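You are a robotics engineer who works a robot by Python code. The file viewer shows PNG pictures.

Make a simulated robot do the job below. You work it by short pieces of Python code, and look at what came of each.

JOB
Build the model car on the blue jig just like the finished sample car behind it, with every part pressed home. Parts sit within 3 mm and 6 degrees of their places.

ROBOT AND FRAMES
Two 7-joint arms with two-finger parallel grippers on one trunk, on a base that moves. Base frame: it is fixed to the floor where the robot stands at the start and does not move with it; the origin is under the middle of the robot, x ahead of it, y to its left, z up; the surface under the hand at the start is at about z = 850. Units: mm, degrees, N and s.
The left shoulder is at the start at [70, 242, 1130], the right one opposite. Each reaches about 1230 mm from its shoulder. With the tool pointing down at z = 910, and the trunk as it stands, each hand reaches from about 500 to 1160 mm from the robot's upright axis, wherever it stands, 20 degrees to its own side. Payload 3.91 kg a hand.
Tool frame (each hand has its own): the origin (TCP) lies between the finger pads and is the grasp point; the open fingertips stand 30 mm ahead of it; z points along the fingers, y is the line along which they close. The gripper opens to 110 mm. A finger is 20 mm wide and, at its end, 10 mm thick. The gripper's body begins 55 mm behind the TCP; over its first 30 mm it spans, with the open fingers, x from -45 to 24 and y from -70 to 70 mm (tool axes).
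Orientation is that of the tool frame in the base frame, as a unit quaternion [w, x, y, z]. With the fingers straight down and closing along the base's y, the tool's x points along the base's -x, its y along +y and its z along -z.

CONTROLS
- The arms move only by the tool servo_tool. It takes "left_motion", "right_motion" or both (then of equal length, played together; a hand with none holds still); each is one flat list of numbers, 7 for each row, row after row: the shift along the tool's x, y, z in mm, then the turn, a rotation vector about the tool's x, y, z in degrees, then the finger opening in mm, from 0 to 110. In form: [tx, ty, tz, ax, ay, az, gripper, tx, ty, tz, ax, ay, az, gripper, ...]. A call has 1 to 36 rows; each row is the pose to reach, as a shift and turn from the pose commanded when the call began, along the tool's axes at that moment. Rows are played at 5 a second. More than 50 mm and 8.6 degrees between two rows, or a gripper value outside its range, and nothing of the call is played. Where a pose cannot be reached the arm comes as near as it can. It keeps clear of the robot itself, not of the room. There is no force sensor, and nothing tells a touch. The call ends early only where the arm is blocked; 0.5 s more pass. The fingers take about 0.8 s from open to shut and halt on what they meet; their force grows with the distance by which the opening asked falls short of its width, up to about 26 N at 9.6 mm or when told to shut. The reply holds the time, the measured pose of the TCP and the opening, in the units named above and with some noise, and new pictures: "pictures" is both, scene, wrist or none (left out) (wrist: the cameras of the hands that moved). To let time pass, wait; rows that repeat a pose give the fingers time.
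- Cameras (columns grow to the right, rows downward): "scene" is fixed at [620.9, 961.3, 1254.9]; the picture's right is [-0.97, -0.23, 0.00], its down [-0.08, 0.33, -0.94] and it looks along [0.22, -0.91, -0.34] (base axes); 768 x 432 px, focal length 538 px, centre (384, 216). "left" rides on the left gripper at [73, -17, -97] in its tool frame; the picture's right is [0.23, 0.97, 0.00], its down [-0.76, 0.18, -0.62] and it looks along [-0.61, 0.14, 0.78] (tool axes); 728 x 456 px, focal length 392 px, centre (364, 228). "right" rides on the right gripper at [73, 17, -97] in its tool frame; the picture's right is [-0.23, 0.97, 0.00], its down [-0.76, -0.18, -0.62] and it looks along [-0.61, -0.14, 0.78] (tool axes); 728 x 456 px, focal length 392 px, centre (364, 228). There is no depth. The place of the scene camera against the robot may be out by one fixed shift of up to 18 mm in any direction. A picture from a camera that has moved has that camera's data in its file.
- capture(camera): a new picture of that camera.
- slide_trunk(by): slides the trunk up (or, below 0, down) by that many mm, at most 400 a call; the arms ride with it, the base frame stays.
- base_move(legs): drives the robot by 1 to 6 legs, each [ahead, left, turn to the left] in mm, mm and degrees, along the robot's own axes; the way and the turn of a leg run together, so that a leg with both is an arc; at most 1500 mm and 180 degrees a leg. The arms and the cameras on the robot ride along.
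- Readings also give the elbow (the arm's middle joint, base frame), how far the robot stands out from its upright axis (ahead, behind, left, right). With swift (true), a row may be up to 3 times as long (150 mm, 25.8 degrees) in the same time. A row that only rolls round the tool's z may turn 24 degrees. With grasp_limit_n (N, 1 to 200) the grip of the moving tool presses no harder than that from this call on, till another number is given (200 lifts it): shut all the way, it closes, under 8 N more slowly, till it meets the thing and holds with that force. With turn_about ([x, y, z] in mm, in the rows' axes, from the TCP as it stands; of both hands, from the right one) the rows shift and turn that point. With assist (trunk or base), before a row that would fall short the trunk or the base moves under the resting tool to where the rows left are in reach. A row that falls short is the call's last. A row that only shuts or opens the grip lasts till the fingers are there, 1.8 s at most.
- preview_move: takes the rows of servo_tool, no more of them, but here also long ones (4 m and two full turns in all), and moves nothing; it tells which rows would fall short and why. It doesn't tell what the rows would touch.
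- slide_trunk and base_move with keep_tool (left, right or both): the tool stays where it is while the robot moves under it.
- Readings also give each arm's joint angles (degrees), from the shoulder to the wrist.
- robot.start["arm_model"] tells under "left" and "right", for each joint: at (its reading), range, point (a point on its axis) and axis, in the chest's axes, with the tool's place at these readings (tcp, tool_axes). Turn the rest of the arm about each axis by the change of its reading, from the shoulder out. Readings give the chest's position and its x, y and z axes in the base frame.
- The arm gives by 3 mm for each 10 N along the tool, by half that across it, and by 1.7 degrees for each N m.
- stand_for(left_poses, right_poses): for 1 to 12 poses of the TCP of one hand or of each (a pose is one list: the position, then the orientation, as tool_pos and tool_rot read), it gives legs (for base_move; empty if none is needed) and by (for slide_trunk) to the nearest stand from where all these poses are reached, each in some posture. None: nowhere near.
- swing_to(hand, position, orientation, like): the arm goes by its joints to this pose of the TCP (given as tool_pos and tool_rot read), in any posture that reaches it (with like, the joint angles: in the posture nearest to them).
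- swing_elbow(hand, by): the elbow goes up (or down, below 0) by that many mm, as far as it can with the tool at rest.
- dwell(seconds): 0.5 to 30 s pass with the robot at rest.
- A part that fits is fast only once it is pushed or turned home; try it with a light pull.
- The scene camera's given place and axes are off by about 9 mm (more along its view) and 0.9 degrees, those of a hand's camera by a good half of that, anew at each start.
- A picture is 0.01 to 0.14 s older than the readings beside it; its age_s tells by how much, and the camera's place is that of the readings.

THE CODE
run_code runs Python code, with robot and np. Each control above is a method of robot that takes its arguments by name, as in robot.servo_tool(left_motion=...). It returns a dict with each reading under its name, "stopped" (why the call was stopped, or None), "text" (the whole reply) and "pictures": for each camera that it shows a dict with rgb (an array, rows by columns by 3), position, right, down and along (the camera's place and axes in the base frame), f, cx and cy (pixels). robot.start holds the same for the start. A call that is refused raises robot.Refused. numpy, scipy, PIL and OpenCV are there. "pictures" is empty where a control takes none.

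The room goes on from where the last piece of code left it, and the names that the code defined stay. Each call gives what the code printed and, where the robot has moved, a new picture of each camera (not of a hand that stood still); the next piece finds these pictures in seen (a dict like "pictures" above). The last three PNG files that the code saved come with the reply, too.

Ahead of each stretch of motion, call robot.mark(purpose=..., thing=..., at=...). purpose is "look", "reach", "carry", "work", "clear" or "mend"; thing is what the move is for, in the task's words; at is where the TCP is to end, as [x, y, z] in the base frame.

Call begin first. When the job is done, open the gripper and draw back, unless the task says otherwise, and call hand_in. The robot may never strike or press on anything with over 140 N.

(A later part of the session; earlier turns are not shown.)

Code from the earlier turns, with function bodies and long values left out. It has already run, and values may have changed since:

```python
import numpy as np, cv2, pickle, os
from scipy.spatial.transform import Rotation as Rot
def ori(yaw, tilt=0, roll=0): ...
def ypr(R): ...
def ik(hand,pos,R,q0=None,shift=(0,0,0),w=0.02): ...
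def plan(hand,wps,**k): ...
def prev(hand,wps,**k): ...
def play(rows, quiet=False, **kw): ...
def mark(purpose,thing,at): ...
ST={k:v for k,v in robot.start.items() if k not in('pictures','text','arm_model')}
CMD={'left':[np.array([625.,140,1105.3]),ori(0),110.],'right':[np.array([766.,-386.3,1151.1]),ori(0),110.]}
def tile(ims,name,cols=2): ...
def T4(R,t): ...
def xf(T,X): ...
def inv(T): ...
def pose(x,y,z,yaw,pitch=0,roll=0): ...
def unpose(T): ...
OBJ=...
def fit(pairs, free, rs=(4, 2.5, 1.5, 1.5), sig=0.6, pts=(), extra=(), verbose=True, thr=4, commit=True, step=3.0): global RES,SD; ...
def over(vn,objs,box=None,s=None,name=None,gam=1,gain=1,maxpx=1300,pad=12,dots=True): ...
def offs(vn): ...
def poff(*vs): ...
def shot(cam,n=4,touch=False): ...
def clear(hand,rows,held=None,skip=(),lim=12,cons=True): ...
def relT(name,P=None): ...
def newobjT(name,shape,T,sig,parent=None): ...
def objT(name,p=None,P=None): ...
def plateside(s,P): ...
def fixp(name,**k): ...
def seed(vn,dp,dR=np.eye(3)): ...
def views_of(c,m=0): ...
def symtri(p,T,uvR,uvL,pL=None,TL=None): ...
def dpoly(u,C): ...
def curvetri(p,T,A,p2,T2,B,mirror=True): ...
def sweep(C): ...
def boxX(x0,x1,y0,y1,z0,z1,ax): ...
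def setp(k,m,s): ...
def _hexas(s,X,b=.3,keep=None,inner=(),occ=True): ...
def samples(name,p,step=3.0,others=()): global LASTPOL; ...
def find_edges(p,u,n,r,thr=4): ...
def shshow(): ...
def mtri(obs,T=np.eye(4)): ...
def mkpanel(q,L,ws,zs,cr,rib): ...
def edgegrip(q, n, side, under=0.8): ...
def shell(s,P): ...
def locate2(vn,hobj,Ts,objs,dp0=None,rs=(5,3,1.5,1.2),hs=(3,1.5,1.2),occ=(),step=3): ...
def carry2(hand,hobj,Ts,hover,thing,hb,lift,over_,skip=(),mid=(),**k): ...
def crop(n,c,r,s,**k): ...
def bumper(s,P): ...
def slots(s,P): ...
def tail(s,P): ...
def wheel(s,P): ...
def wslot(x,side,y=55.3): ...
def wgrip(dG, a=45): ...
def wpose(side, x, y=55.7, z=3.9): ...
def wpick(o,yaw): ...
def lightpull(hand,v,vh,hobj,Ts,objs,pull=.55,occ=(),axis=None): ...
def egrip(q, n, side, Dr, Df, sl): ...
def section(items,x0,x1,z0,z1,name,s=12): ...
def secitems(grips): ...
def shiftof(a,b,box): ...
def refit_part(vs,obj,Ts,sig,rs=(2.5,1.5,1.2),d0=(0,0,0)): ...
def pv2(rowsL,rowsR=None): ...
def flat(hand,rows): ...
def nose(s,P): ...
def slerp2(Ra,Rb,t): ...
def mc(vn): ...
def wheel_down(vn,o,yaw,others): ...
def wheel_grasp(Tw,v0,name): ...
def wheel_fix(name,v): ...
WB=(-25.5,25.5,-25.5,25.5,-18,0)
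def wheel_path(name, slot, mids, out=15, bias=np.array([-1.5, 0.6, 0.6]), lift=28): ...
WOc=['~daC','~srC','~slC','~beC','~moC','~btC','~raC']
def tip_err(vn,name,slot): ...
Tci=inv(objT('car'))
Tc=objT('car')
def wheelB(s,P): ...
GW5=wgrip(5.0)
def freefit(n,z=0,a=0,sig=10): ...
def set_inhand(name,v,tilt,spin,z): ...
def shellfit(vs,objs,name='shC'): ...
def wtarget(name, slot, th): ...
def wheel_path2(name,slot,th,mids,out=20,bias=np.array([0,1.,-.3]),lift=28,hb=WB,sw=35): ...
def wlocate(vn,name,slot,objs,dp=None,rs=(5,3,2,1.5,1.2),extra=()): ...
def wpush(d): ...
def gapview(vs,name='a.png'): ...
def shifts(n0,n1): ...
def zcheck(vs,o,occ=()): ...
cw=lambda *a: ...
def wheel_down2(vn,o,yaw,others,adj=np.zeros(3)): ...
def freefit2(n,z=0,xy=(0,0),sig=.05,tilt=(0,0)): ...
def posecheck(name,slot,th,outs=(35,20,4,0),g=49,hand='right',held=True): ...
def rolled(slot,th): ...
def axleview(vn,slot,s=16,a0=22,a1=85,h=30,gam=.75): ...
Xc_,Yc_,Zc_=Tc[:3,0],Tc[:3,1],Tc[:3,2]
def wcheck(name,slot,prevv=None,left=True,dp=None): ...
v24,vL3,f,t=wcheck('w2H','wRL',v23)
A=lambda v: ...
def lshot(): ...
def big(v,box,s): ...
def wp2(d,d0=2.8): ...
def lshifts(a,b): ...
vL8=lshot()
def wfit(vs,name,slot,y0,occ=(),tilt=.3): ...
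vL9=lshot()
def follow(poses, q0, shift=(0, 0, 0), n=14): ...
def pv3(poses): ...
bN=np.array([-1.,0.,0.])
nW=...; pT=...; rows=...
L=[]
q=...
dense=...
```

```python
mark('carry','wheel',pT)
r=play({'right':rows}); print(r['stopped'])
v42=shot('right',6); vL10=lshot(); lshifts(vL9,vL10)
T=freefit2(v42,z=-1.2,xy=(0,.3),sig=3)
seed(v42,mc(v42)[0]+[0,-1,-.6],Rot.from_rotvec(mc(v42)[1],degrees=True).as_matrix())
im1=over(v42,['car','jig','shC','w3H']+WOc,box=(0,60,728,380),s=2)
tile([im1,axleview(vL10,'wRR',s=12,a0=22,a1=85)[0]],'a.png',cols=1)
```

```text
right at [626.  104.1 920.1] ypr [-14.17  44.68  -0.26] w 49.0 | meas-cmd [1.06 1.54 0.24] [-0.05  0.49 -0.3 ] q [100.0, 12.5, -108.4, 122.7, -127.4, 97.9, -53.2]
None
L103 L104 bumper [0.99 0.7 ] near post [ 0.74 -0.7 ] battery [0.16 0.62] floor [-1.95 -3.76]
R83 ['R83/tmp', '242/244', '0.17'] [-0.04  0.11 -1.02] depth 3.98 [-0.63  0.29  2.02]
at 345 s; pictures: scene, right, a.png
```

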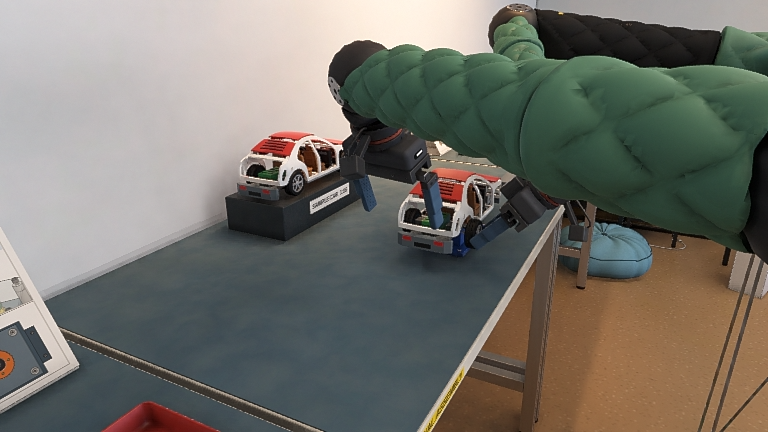

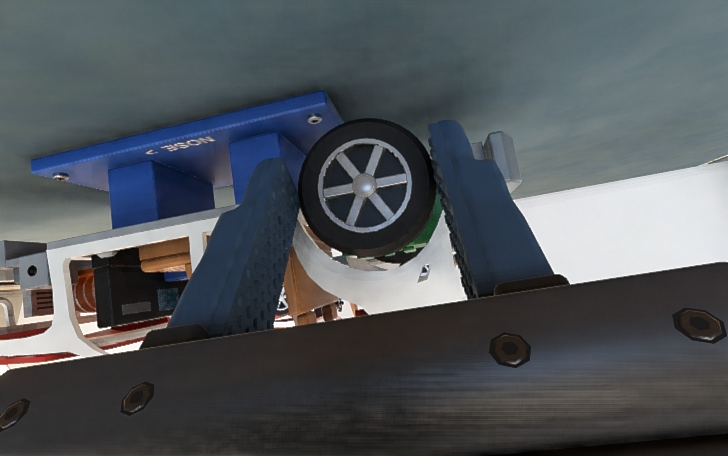

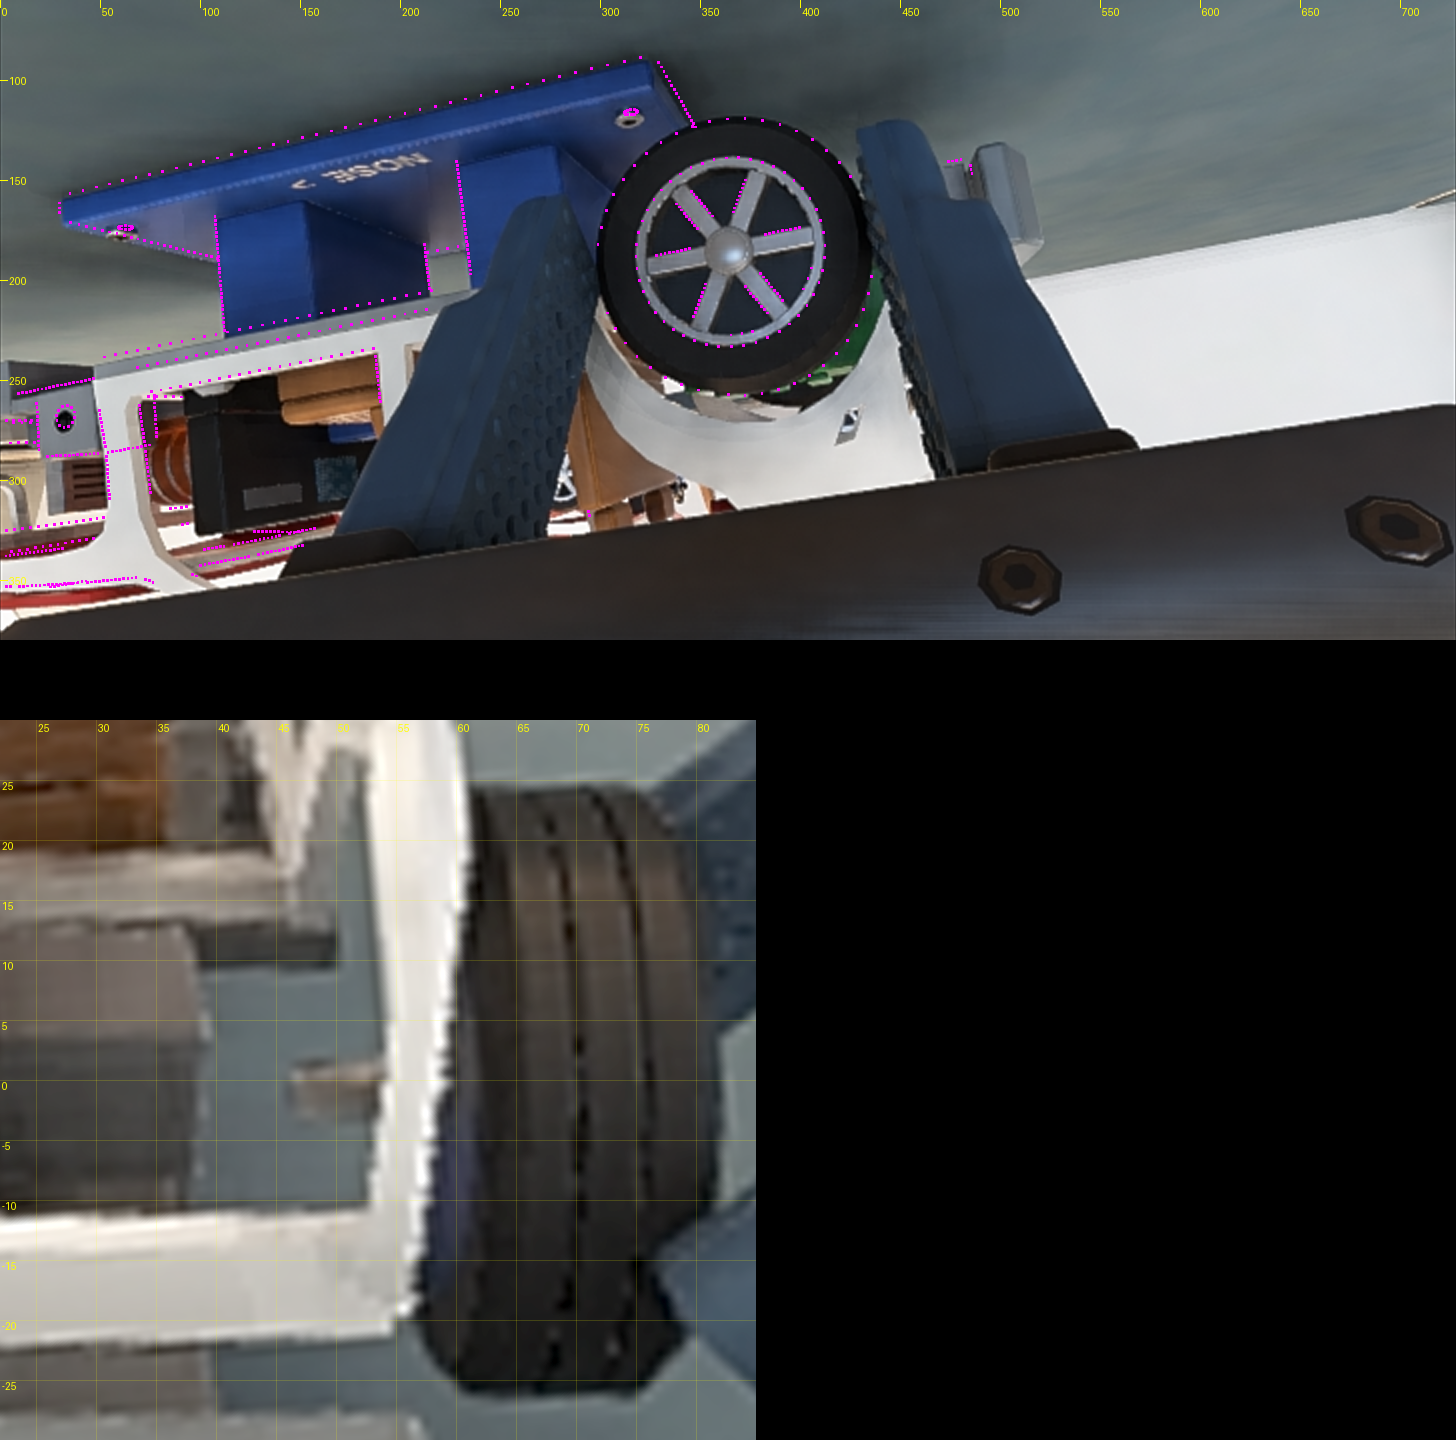

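```python
newobjT('shY',OBJ['shC']['shape'],relT('shC')@pose(0,0.1,0,-.65),(.3,.5,.2,.4,.1,.1),'car')
set_inhand('w3H',v42,(0,0),-.4,-1.1)
WO2=['car','jig','rbC']
f,t=wlocate(v42,'w3H','wRR',WO2,rs=(6,4,3,2,1.5,1.2),extra=['~shY'])
f,t=wlocate(v42,'w3H','wRR',WO2+['shY'],dp=offs(v42),rs=(2,1.5,1.2))
def lreg(vl,extra=()):
    fit({vl:['car','rbC','btC','~shY','~lvC','~rfC','~w2C']+list(extra)},['v_'+vl+'.'],rs=(2.5,2,1.5,1.2),step=1.5); poff(vl)
lreg(vL10)
im1=over(v42,['car','jig','shY','rbC','~w3H']+WOc,box=(0,70,540,360),s=2.7)
tile([im1,axleview(vL10,'wRR',s=14,a0=22,a1=85,h=28)[0]],'a.png',cols=1)
ims=[crop(v42,xf(Tc,np.array([x,-55.5,1.])),16,480) for x in (-5,20,50)]; tile(ims,'b.png',cols=3)
```

```text
R83/w3H 242/244 0.23
in hand [-0.09  0.23 -1.35] depth 3.65 tip [ -0.09   0.24 -30.95]
R83/car 98/99 0.24 | R83/jig 171/179 0.19 | R83/rbC 27/27 0.17
R83 true-cmd [-1.14  0.8  -0.65] [ 0.03  0.44 -0.14]
face-slot (car XYZ) [ -0.68 -20.22  -0.84] tip X,Z [-0.61 -1.07]
R83/car 99/99 0.28 | R83/jig 172/179 0.26 | R83/rbC 29/29 0.41 | R83/shY 246/267 0.38
R83 true-cmd [-0.63  0.68 -0.64] [ 0.02  0.66 -0.18]
face-slot (car XYZ) [ -0.66 -19.75  -0.93] tip X,Z [-0.56 -1.26]
L104/car 133/173 0.43 | L104/rbC 239/241 0.21 | L104/btC 80/95 0.34
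L104 true-cmd [-2.62  2.16 -0.93] [ 0.36 -0.33 -0.42]
at 345 s; pictures: a.png, b.png
```

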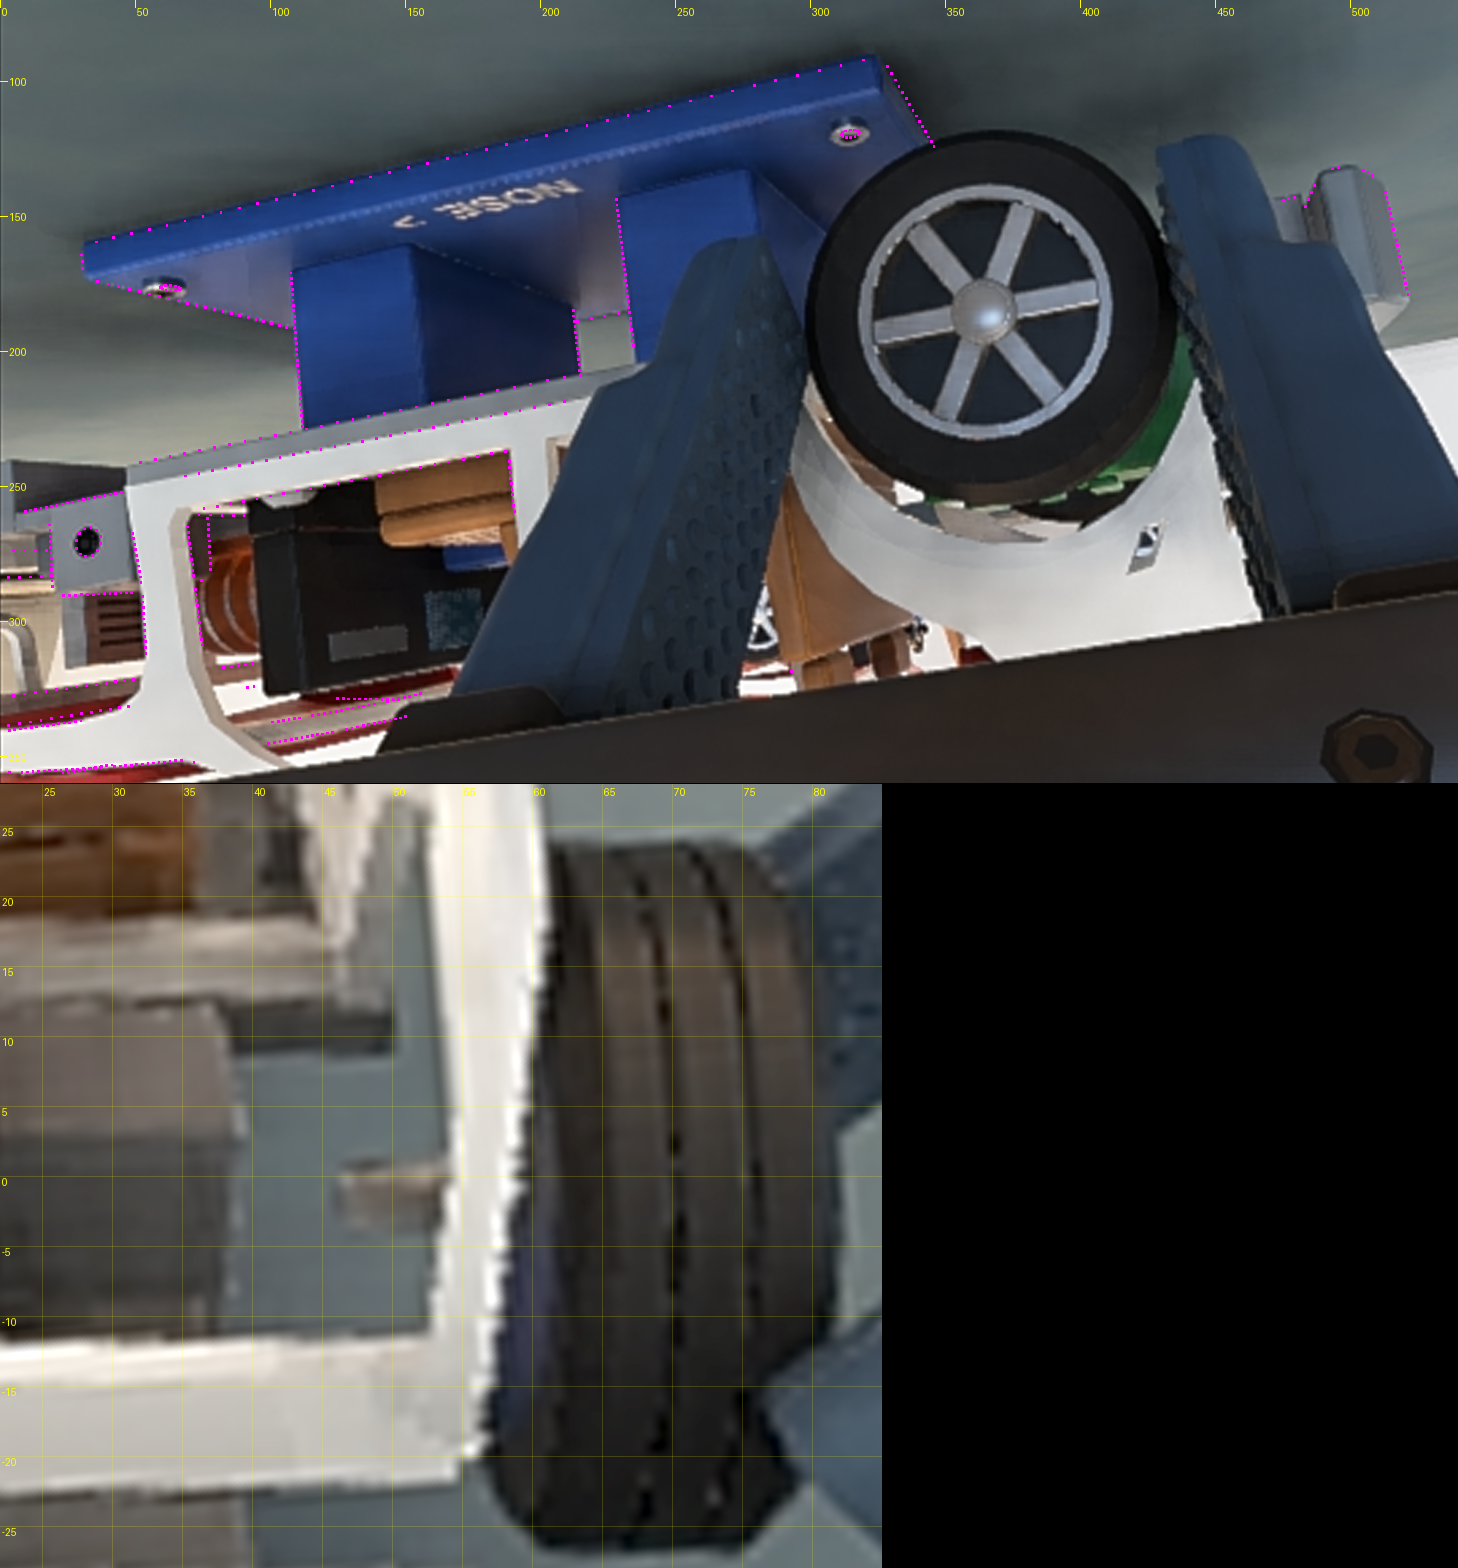

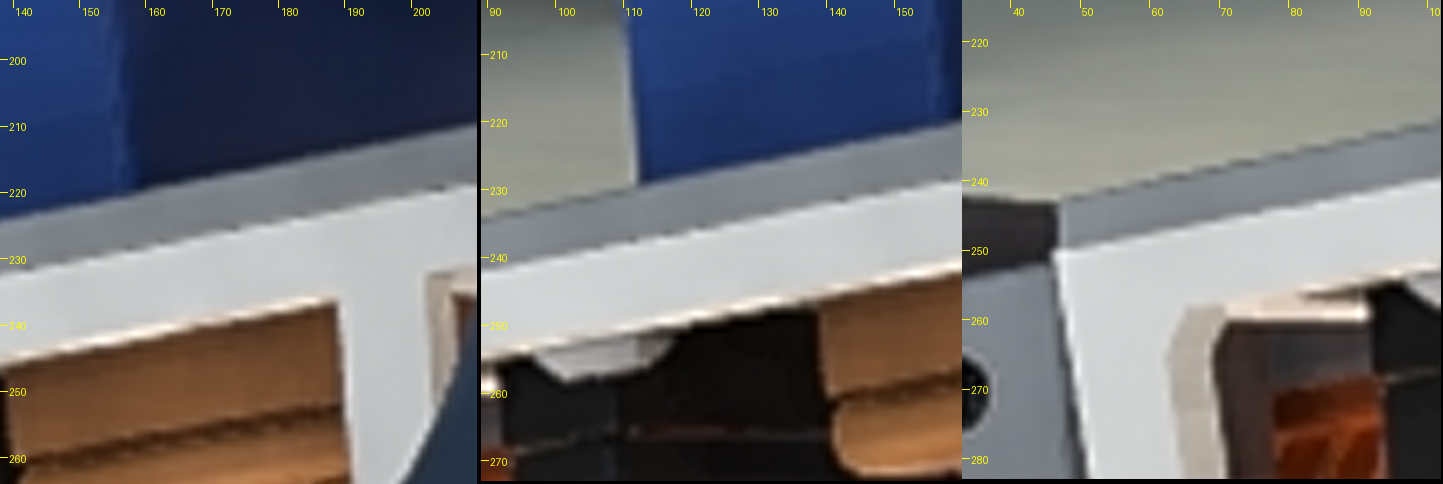

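```python
p0,R0_,g0=CMD['right']
RsW=Rot.from_rotvec(np.radians(.4)*-Xc_*0).as_matrix()@R0_
psW=p0-nW*20.2+Xc_*.6+Zc_*1.25
mark('carry','wheel',psW+nW*3)
play({'right':[(psW+nW*d,RsW,0) for d in (18,15.5,14)]})
def wcheck2(name,slot,prevv,left=True,objs=None):
    v=shot('right',6); T=freefit2(v,z=(GW5@relT(name))[2,3],xy=(GW5@relT(name))[:2,3],sig=3)
    f,t=wlocate(v,name,slot,objs or WO2,dp=offs(prevv),rs=(3,2,1.5,1.2),extra=['~shY'])
    vl=shot('left',6); seed(vl,*offs(vL10))
    if left: axleview(vl,slot,s=14,h=28)[0].save('a.png')
    return v,vl,f,t
v43,vL11,f,t=wcheck2('w3H','wRR',v42); lshifts(vL10,vL11)
```

```text
right at [630.5 100.9 922.2] ypr [-14.17  44.68  -0.26] w 49.0 | meas-cmd [-0.3   0.43  1.08] [-0.05  0.49 -0.3 ] q [100.2, 13.0, -108.4, 122.5, -127.4, 97.5, -53.8]
R84 ['R84/tmp', '244/244', '0.16'] [-0.06  0.14 -1.17] depth 3.83 [-0.68  0.38  2.39]
R84/car 98/104 0.17 | R84/jig 180/188 0.24 | R84/rbC 32/32 0.20
R84 true-cmd [-1.75  0.36  0.17] [ 0.03  0.43 -0.13]
face-slot (car XYZ) [  0.49 -14.5    1.22] tip X,Z [0.55 1.  ]
L104 L105 bumper [-0.16  0.15] near post [-0.28  1.34] battery [-0.23  0.27] floor [2.29 6.49]
at 345 s; pictures: scene, right, a.png
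```

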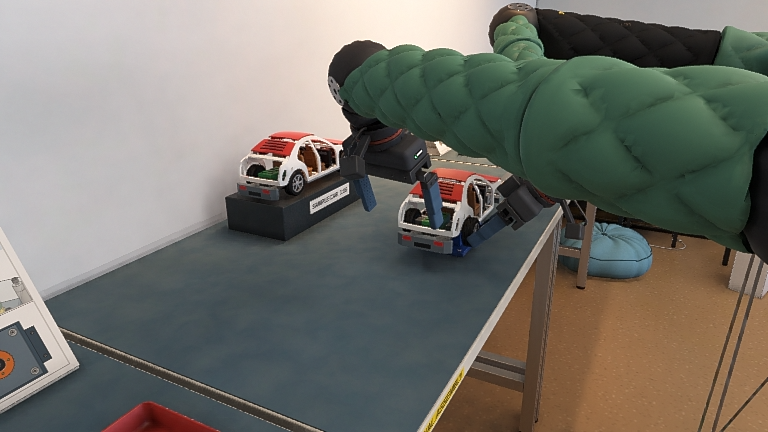

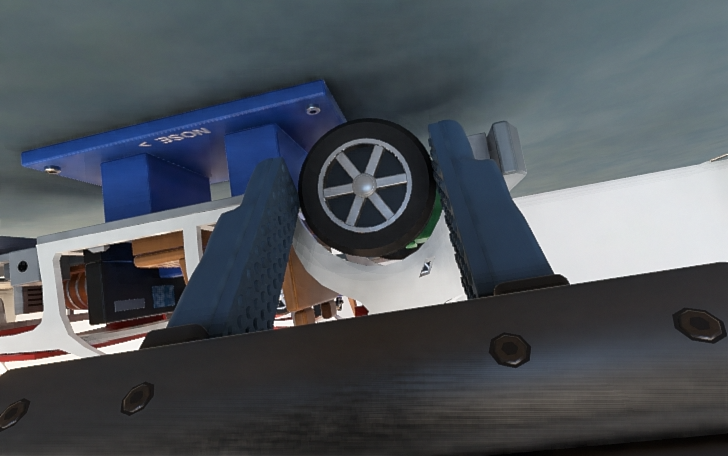

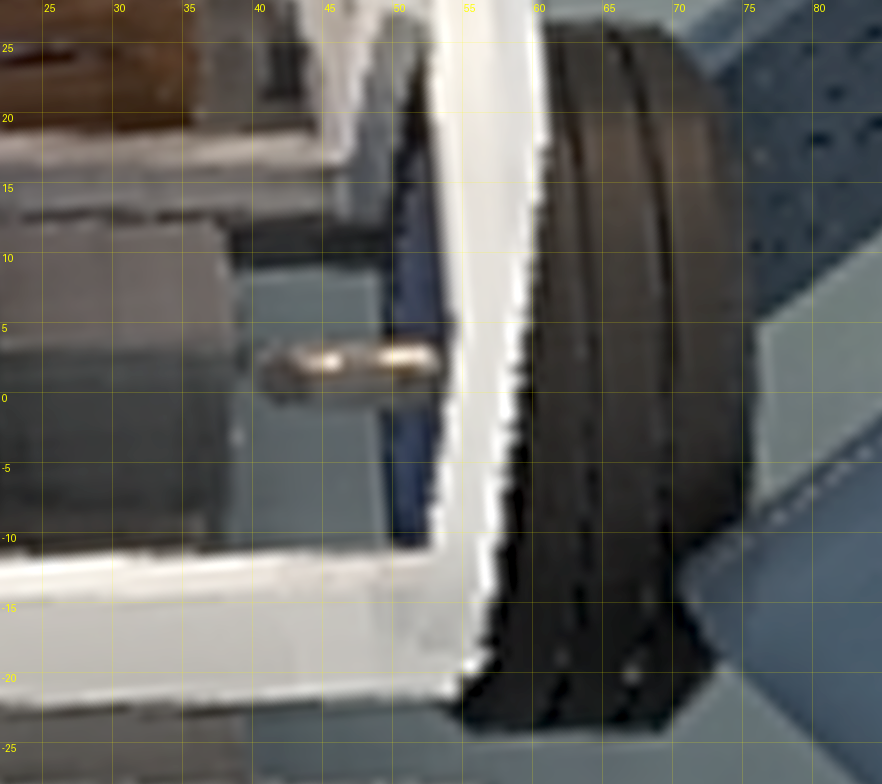

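```python
psW=psW-nW*.6-Xc_*.35-Zc_*.65
play({'right':[(psW+nW*d,RsW,0) for d in (13.6,12.6)]})
v44,vL12,f,t=wcheck2('w3H','wRR',v43)
```

```text
right at [633.1 100.7 920.9] ypr [-14.09  44.67  -0.17] w 49.0 | meas-cmd [0.27 0.38 0.42] [ 0.01  0.49 -0.15] q [100.1, 13.0, -108.5, 122.2, -127.6, 97.2, -54.0]
R85 ['R85/tmp', '243/244', '0.17'] [-0.07  0.16 -1.15] depth 3.85 [-0.65  0.34  2.19]
R85/car 94/100 0.19 | R85/jig 184/188 0.26 | R85/rbC 33/33 0.26
R85 true-cmd [-1.3   0.37 -0.25] [ 0.03  0.41 -0.08]
face-slot (car XYZ) [ -0.   -12.06   0.16] tip X,Z [ 0.04 -0.05]
at 346 s; pictures: scene, a.png
```

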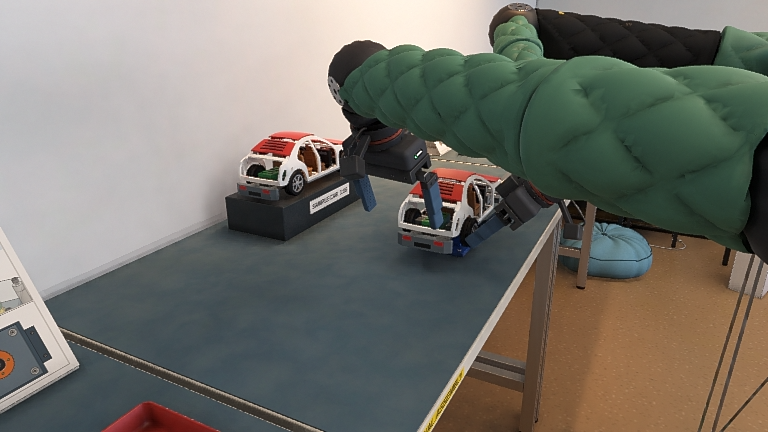

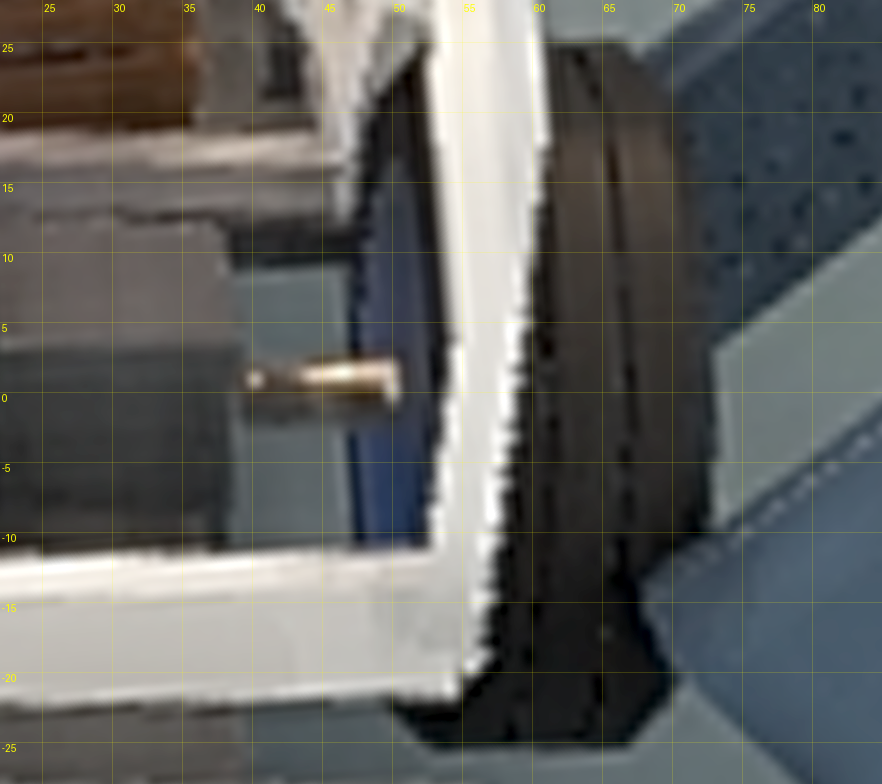

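```python
mark('work','wheel',psW+nW*3)
play({'right':[(psW+nW*d,RsW,0) for d in (11.2,9.8,8.2,6.3,4.4,3.0)]})
v45,vL13,f,t=wcheck2('w3H','wRR',v44)
def lshifts2(a,b): print(a,b,'bumper',shiftof(A(a),A(b),(330,140,425,185)),'far post',shiftof(A(a),A(b),(440,205,462,270)),'battery',shiftof(A(a),A(b),(350,212,400,250)),'louvre corner',shiftof(A(a),A(b),(420,275,448,305)))
lshifts2(vL12,vL13); lshifts2(vL9,vL13)
```

```text
right at [640.7  99.2 919.8] ypr [-14.26  44.81  -0.09] w 49.0 | meas-cmd [-1.44  1.21 -0.7 ] [ 0.03  0.33 -0.26] q [100.2, 13.4, -108.7, 121.5, -127.9, 96.6, -54.7]
R86 ['R86/tmp', '244/244', '0.17'] [-0.1   0.18 -1.24] depth 3.76 [-0.69  0.2   2.22]
R86/car 68/68 0.14 | R86/jig 192/196 0.26 | R86/rbC 37/37 0.27
R86 true-cmd [-2.08  0.74 -0.16] [-0.01  0.27 -0.14]
face-slot (car XYZ) [-0.15 -3.28  0.33] tip X,Z [-0.08  0.19]
L106 L107 bumper [ 0.13 -0.06] far post [ 0.1  -0.02] battery [0.04 0.01] louvre corner [0.06 0.01]
L103 L107 bumper [0.01 1.03] far post [0.45 0.88] battery [0.3  1.02] louvre corner [0.24 0.48]
at 348 s; pictures: scene, right, a.png
```

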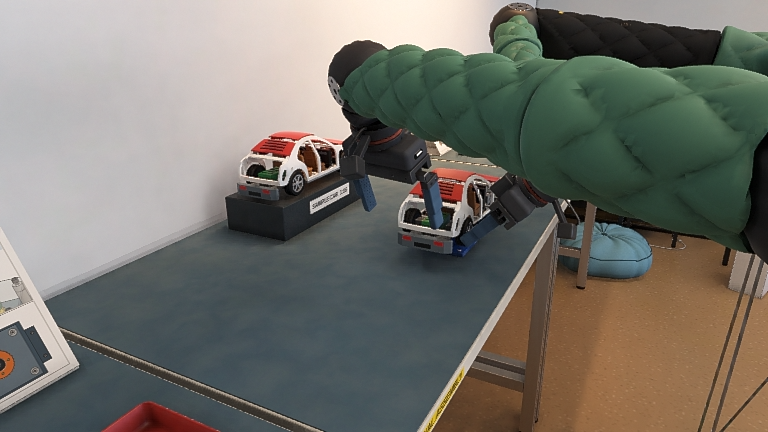

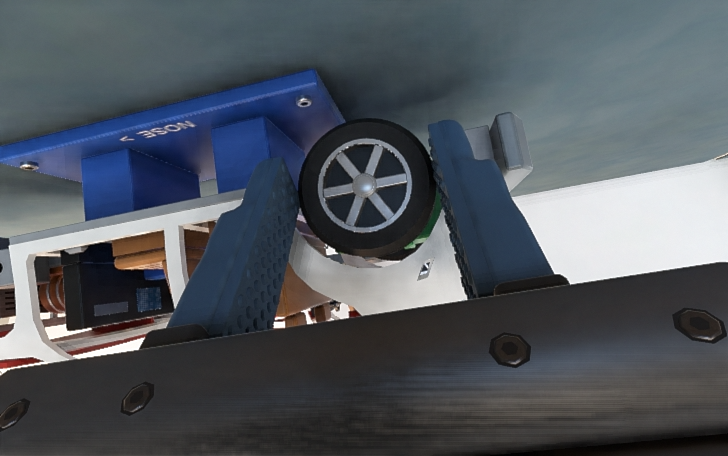

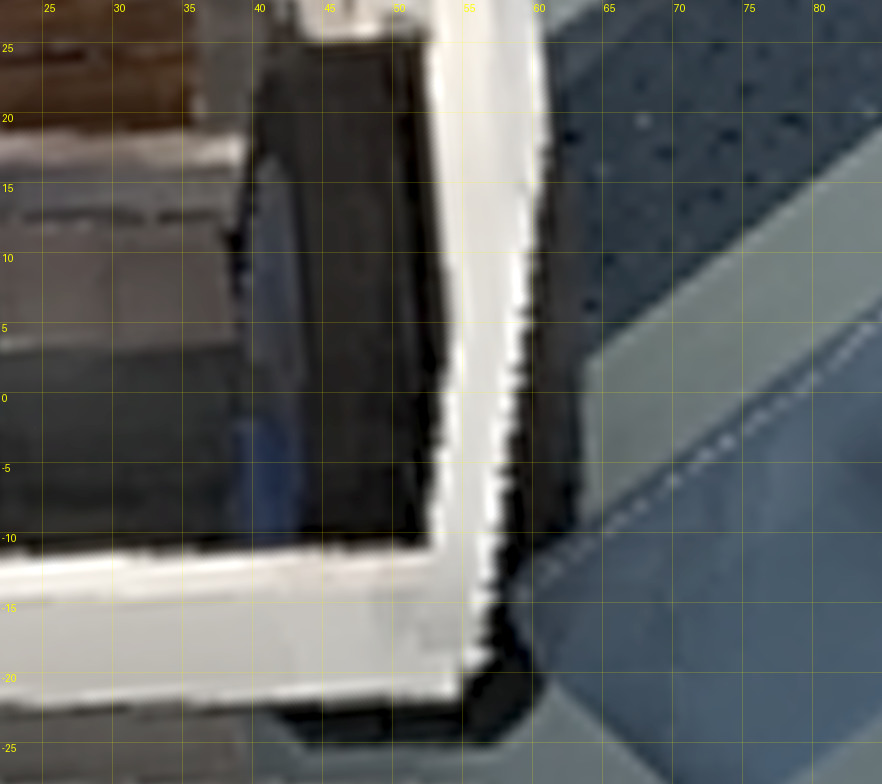

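```python
play({'right':[(psW+nW*2.0,RsW,0)]})
vL14=shot('left',6); seed(vL14,*offs(vL10)); lshifts2(vL13,vL14); print('wheel low',shiftof(A(vL13),A(vL14),(292,180,312,190)))
play({'right':[(psW+nW*2.3,RsW,52)]},quiet=True)
play({'right':[(psW+nW*d,RsW,52) for d in (4.5,9.5)]})
v46=shot('right',6); vL15=shot('left',6); seed(vL15,*offs(vL10)); lshifts2(vL14,vL15)
tile([axleview(v,'wRR',s=12,a0=25,a1=80,h=28)[0] for v in (vL14,vL15)],'a.png',cols=2)
T46=freefit2(v46,z=-8,xy=(0,0),sig=3)
```

```text
right at [640.9  99.  919.8] ypr [-14.11  44.82  -0.15] w 49.0 | meas-cmd [-2.21  1.25 -0.7 ] [-0.01  0.34 -0.16] q [100.2, 13.4, -108.7, 121.6, -127.9, 96.5, -54.8]
L107 L108 bumper [-0.02  0.01] far post [-0.06  0.09] battery [-0.03  0.04] louvre corner [-0.    0.05]
wheel low [ 0.12 -0.  ]
right at [635.1 100.  920.8] ypr [-14.03  44.68  -0.32] w 52.0 | meas-cmd [-0.73  0.43  0.32] [-0.1   0.5  -0.19] q [100.2, 13.1, -108.6, 122.0, -127.7, 97.1, -54.2]
L108 L109 bumper [ 0.13 -0.15] far post [-1.34 -0.54] battery [-0.06 -0.2 ] louvre corner [-0.58 -0.22]
R87 ['R87/tmp', '242/243', '0.13'] [ 0.23  0.15 -7.23] depth -2.23 [-0.66  0.33  0.26]
at 349 s; pictures: scene, right, a.png
```

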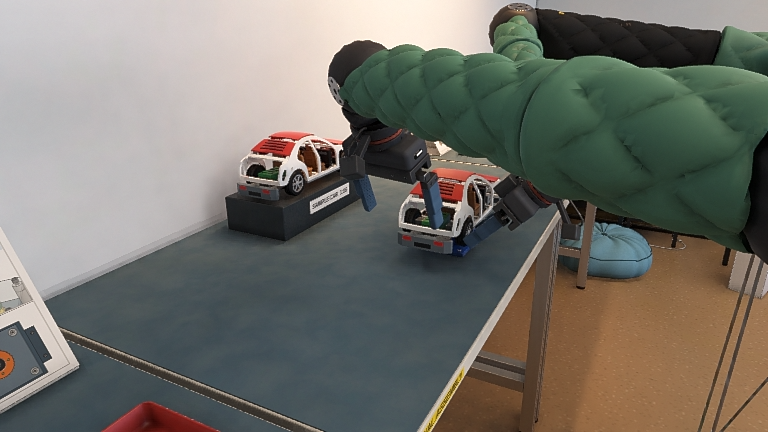

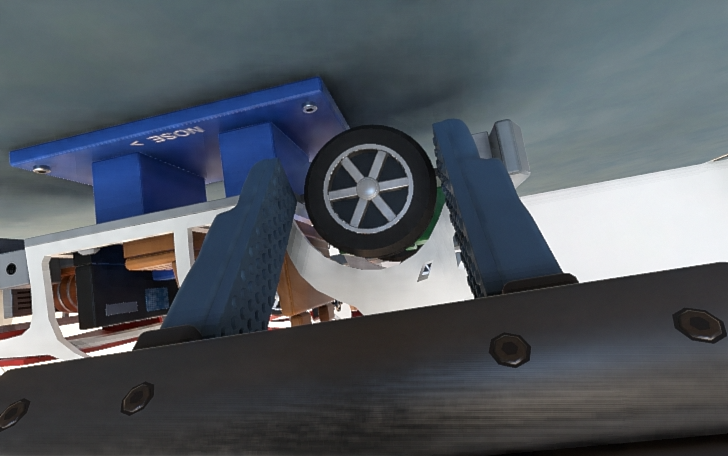

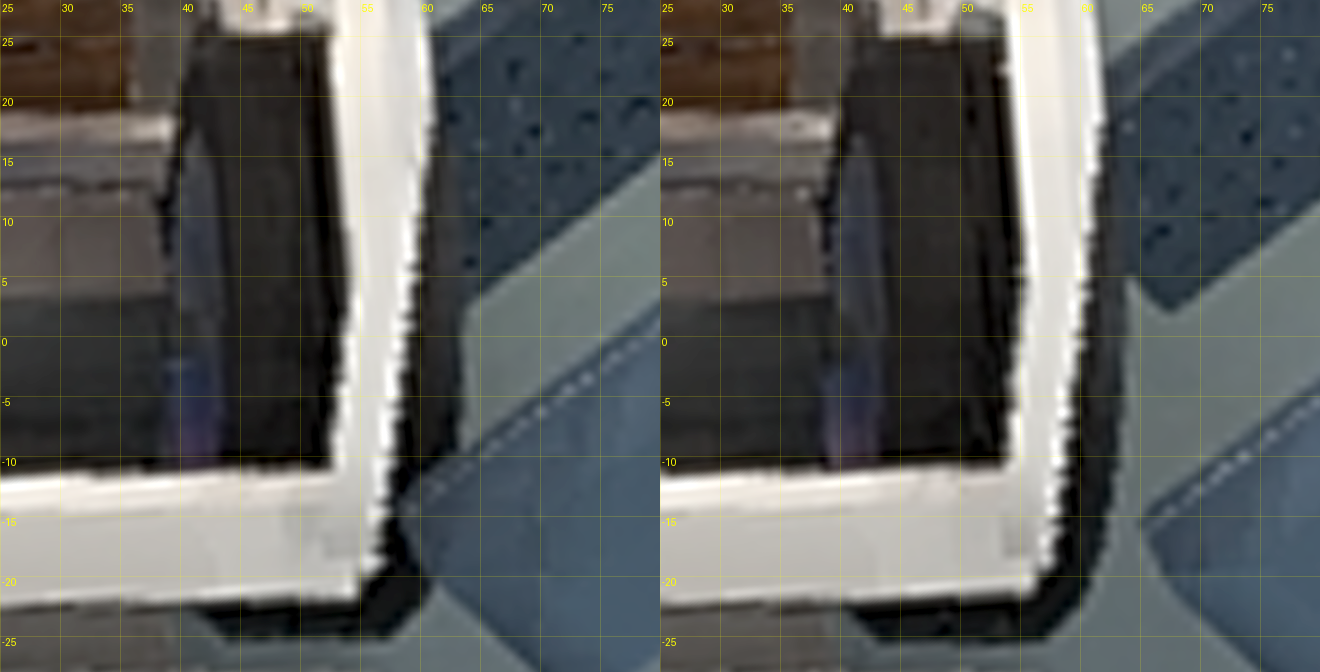

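```python
mark('work','wheel',psW+nW*4.5)
play({'right':[(psW+nW*9.5,RsW,24)]},quiet=True)
def wp3(d): return psW+nW*d+Zc_*min(.5,max(0,7.5-d)*.15)-Zc_*max(0,4.5-d)/3
play({'right':[(wp3(d),RsW,24) for d in (7.5,5.8,4.0,2.0,0,-1.6)]})
v47=shot('right',6,touch=True); vL16=shot('left',6); seed(vL16,*offs(vL10)); lshifts2(vL15,vL16); lreg(vL16)
lreg(vL8)
tile([axleview(vL16,'wRR',s=14,a0=25,a1=70,h=28,gam=.55)[0],axleview(vL8,'wRL',s=14,a0=25,a1=70,h=28,gam=.55)[0]],'a.png',cols=2)
```

```text
right at [639.2 100.6 921.4] ypr [-13.64  44.68  -0.36] w 24.4 | meas-cmd [-7.41  3.73  2.42] [-0.12  0.5   0.16] q [100.2, 13.5, -108.7, 121.6, -127.8, 96.4, -55.0]
L109 L110 bumper [ 1.5  -0.42] far post [ 1.4  -0.51] battery [ 1.45 -0.46] louvre corner [ 1.09 -0.49]
L110/car 115/171 0.48 | L110/rbC 239/241 0.23 | L110/btC 80/95 0.44
L110 true-cmd [-3.45  2.03 -1.02] [ 0.3  -0.24 -0.46]
L102/car 123/172 0.50 | L102/rbC 234/241 0.24 | L102/btC 83/95 0.40
L102 true-cmd [-2.04  2.11 -0.85] [ 0.38 -0.33 -0.43]
at 351 s; pictures: scene, right, a.png
```

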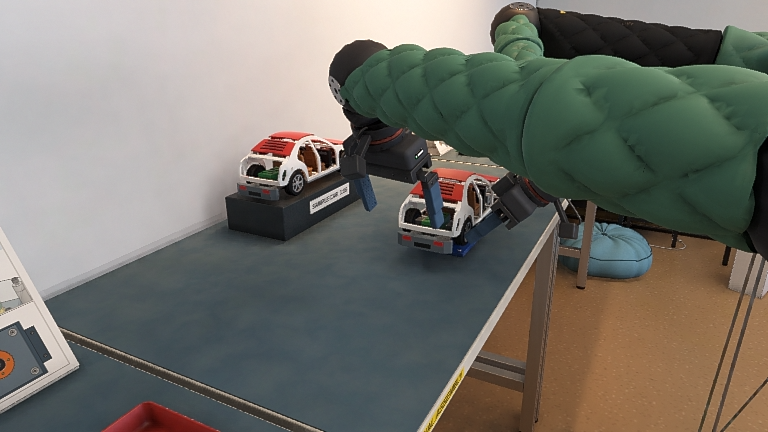

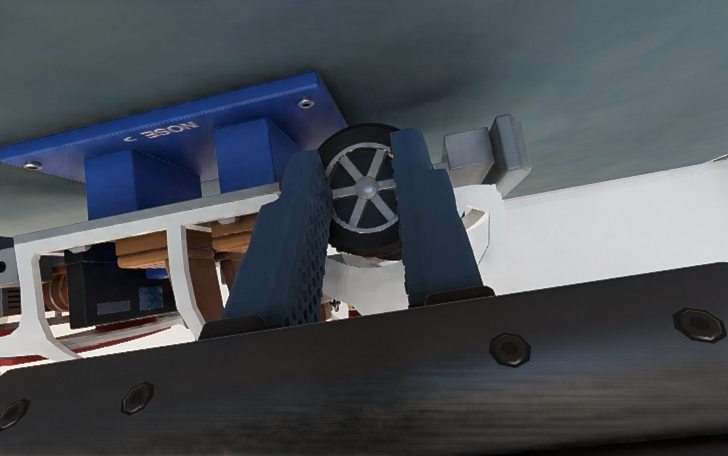

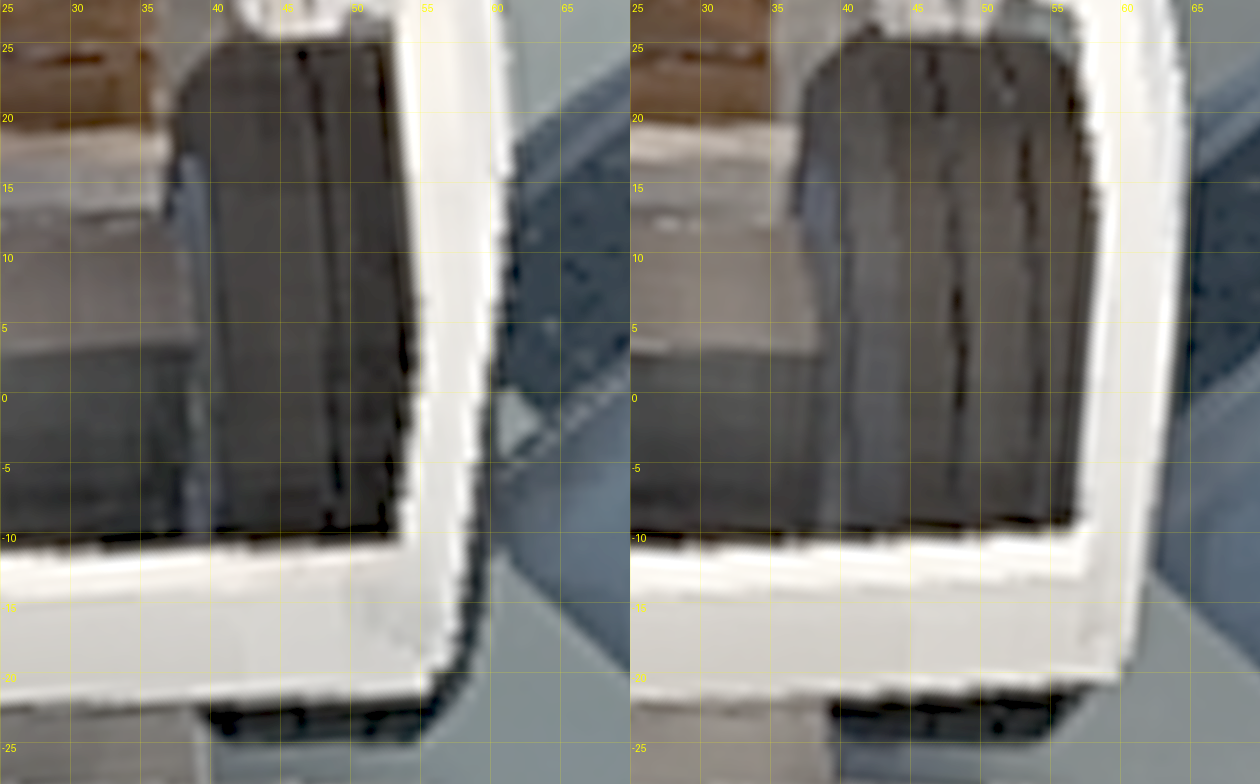

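```python
def pickpose(o,yaw,dG=2.9):
    R=ori(yaw,-45); return objT(o)[:3,3]+[0,0,-dG]-R@np.array([-10,0,30.]),R
for yaw in (-101,-104,-107):
    p,R=pickpose('w4T',yaw); newobjT('w4H',wheel,inv(T4(R,p))@objT('w4T'),(1,1,1,.02,.02,.02),'tool')
    print(yaw,[(th,round(wtarget('w4H','wFR',th)[3],1)) for th in (-27,-30)])
for th in (-25,-30,-35):
    p,R,n,sp=wtarget('w3H','wFR',th)
    print(th,np.round(xf(Tci,p),1),np.round(ypr(R)),prev('right',[(psW+nW*30,RsW,49),(p+n*38+Zc_*30,R,49),(p+n*38,R,49),(p-n*6,R,49)]))
```

```text
-101 [(-27, np.float64(-7.2)), (-30, np.float64(-4.2))]
-104 [(-27, np.float64(-4.2)), (-30, np.float64(-1.2))]
-107 [(-27, np.float64(-1.2)), (-30, np.float64(1.8))]
-25 [ 83.9 -80.3  17.7] [  9.  40. -33.] (8, 'every row is in reach')
-30 [ 82.8 -80.3  17.1] [ 13.  38. -39.] (8, 'every row is in reach')
-35 [ 81.7 -80.3  16.4] [ 16.  36. -45.] (8, 'every row is in reach')
at 351 s; pictures: scene
```

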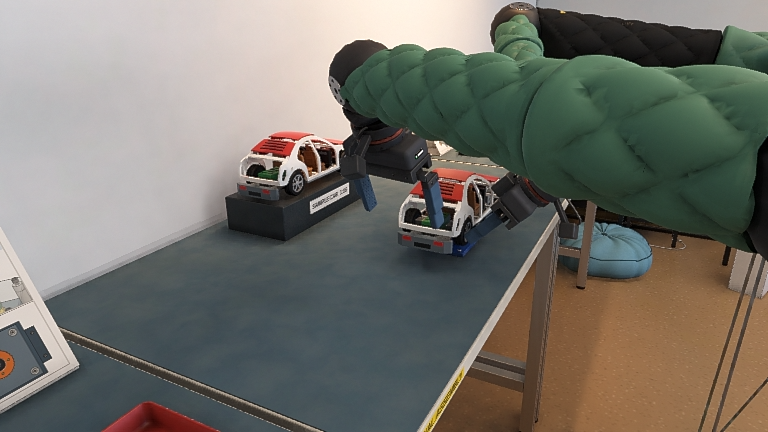

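```python
p4,R4=pickpose('w4T',-39.2); newobjT('w4H',wheel,inv(T4(R4,p4))@objT('w4T'),(1,1,1,.02,.02,.02),'tool')
p,R,n,sp=wtarget('w4H','wFR',-36); print(sp,np.round(ypr(R)),prev('right',[(psW+nW*30,RsW,49),(p+n*38+Zc_*30,R,49),(p+n*38,R,49),(p-n*6,R,49)]))
ph=p4+[0,0,22]-np.array([-1.8,.6,1.0]); Rh=R4; print(np.round(xf(Tci,ph)))
w=[(psW+nW*19+Xc_*2+Zc_*3,RsW,24,45),(cw(60,-108,85),RsW,34),(cw(190,-70,118),slerp2(RsW,Rh,.05),45),(cw(390,-62,72),slerp2(RsW,Rh,.8),58),(ph+[0,0,14],Rh,58),(ph,Rh,58,40)]
rr=[(psW+nW*7,RsW,24)]+plan('right',w,blend=10); print(len(rr),robot.preview_move(right_motion=flat('right',rr))['text'][:300])
clear('right',rr[2:],lim=20,cons=False)
print([np.round(xf(Tci,r[0])).tolist() for r in rr])
```

```text
-0.017268504380581362 [ 16.  35. -46.] (8, 'every row is in reach')
[459. -58.  25.]
21 every row is in reach
clearance (19 rows): {('fingers', 'car'): (17.1, 0), ('fingers', 'tray'): (18.3, 18)}
[[-94.0, -85.0, 20.0], [-89.0, -95.0, 23.0], [-50.0, -100.0, 40.0], [-10.0, -103.0, 56.0], [31.0, -106.0, 73.0], [72.0, -105.0, 88.0], [113.0, -93.0, 98.0], [154.0, -81.0, 109.0], [191.0, -70.0, 117.0], [215.0, -69.0, 112.0], [238.0, -68.0, 107.0], [260.0, -67.0, 102.0], [283.0, -66.0, 97.0], [305.0, -65.0, 92.0], [328.0, -64.0, 86.0], [350.0, -64.0, 81.0], [373.0, -63.0, 76.0], [397.0, -62.0, 69.0], [426.0, -60.0, 55.0], [455.0, -58.0, 40.0], [459.0, -58.0, 25.0]]
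at 351 s; pictures: scene
```

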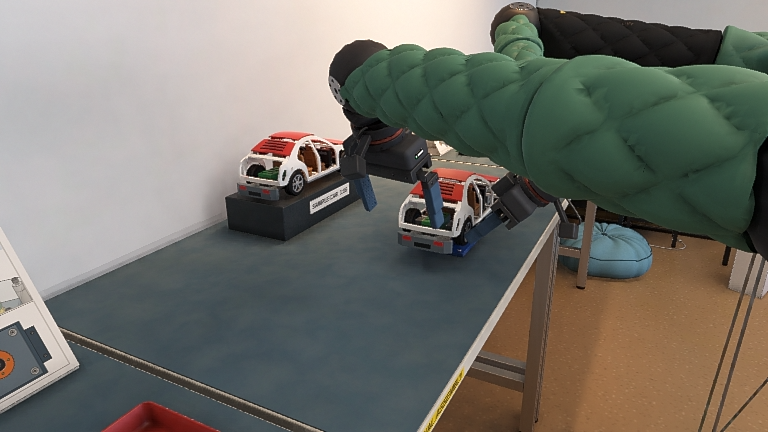

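```python
mark('reach','wheel',ph)
r=play({'right':rr}); print(r['stopped'])
vh4=shot('right',6); vL17=shot('left',6); seed(vL17,*offs(vL10))
for a in (vL9,vL15,vL16): lshifts2(a,vL17)
def freefit3(n,T0,sig=3):
    best=None
    for dx in(-1.2,0,1.2):
        for dy in(-1.2,0,1.2):
            newobjT('tmp',wheel,inv(GW5)@pose(dx,dy,0,0)@T0,(3,3,3,sig,sig,sig),'tool'); OBJ['tmp']['fat']=0
            import io,contextlib; b=io.StringIO()
            with contextlib.redirect_stdout(b): fit({n:['tmp']},['tmp.'],rs=(4,3,2,1.5,1.2,1.2),step=1)
            s=b.getvalue().split(); k=int(s[1].split('/')[0]); T=GW5@relT('tmp')
            if best is None or k>best[0]: best=(k,s,T)
    T=best[2]; newobjT('tmp',wheel,inv(GW5)@T,(3,3,3,3,sig,sig),'tool'); OBJ['tmp']['fat']=0
    print(n,best[1],np.round(T[:3,3],2),'depth',round(5+T[2,3],2),'spin',round(unpose(T)[3],2),'axis',np.round(np.degrees(T[:2,2]),2)); return T
sp4=(unpose(GW5@relT('w4H'))[3]+30)%60-30; print(sp4)
T=freefit3(vh4,pose(0,0,-23.5,sp4))
tile([big(v,(280,130,480,345),4) for v in (vL3,vL17)],'a.png',cols=2)
```

```text
right at [ 528.9 -441.3  927.8] ypr [-39.48 -45.13   0.05] w 57.9 | meas-cmd [-2.01  2.36  1.92] [ 0.11  0.08 -0.32] q [100.9, 80.6, -110.1, 114.7, -49.7, 94.6, -108.4]
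None
L103 L111 bumper [-0.13 -1.01] far post [-0.97 -1.24] battery [-0.06 -0.44] louvre corner [-0.52 -0.88]
L109 L111 bumper [-0.22 -1.83] far post [-0.05 -1.59] battery [-0.06 -1.37] louvre corner [-0.28 -1.08]
L110 L111 bumper [-1.49 -1.41] far post [-1.45 -1.05] battery [-1.46 -0.84] louvre corner [-1.31 -0.56]
23.982731479630658
R89 ['R89/tmp', '199/199', '0.11'] [ -0.65  -0.31 -23.2 ] depth -18.2 spin 25.27 axis [ 0.39 -0.71]
at 357 s; pictures: scene, right, a.png
```

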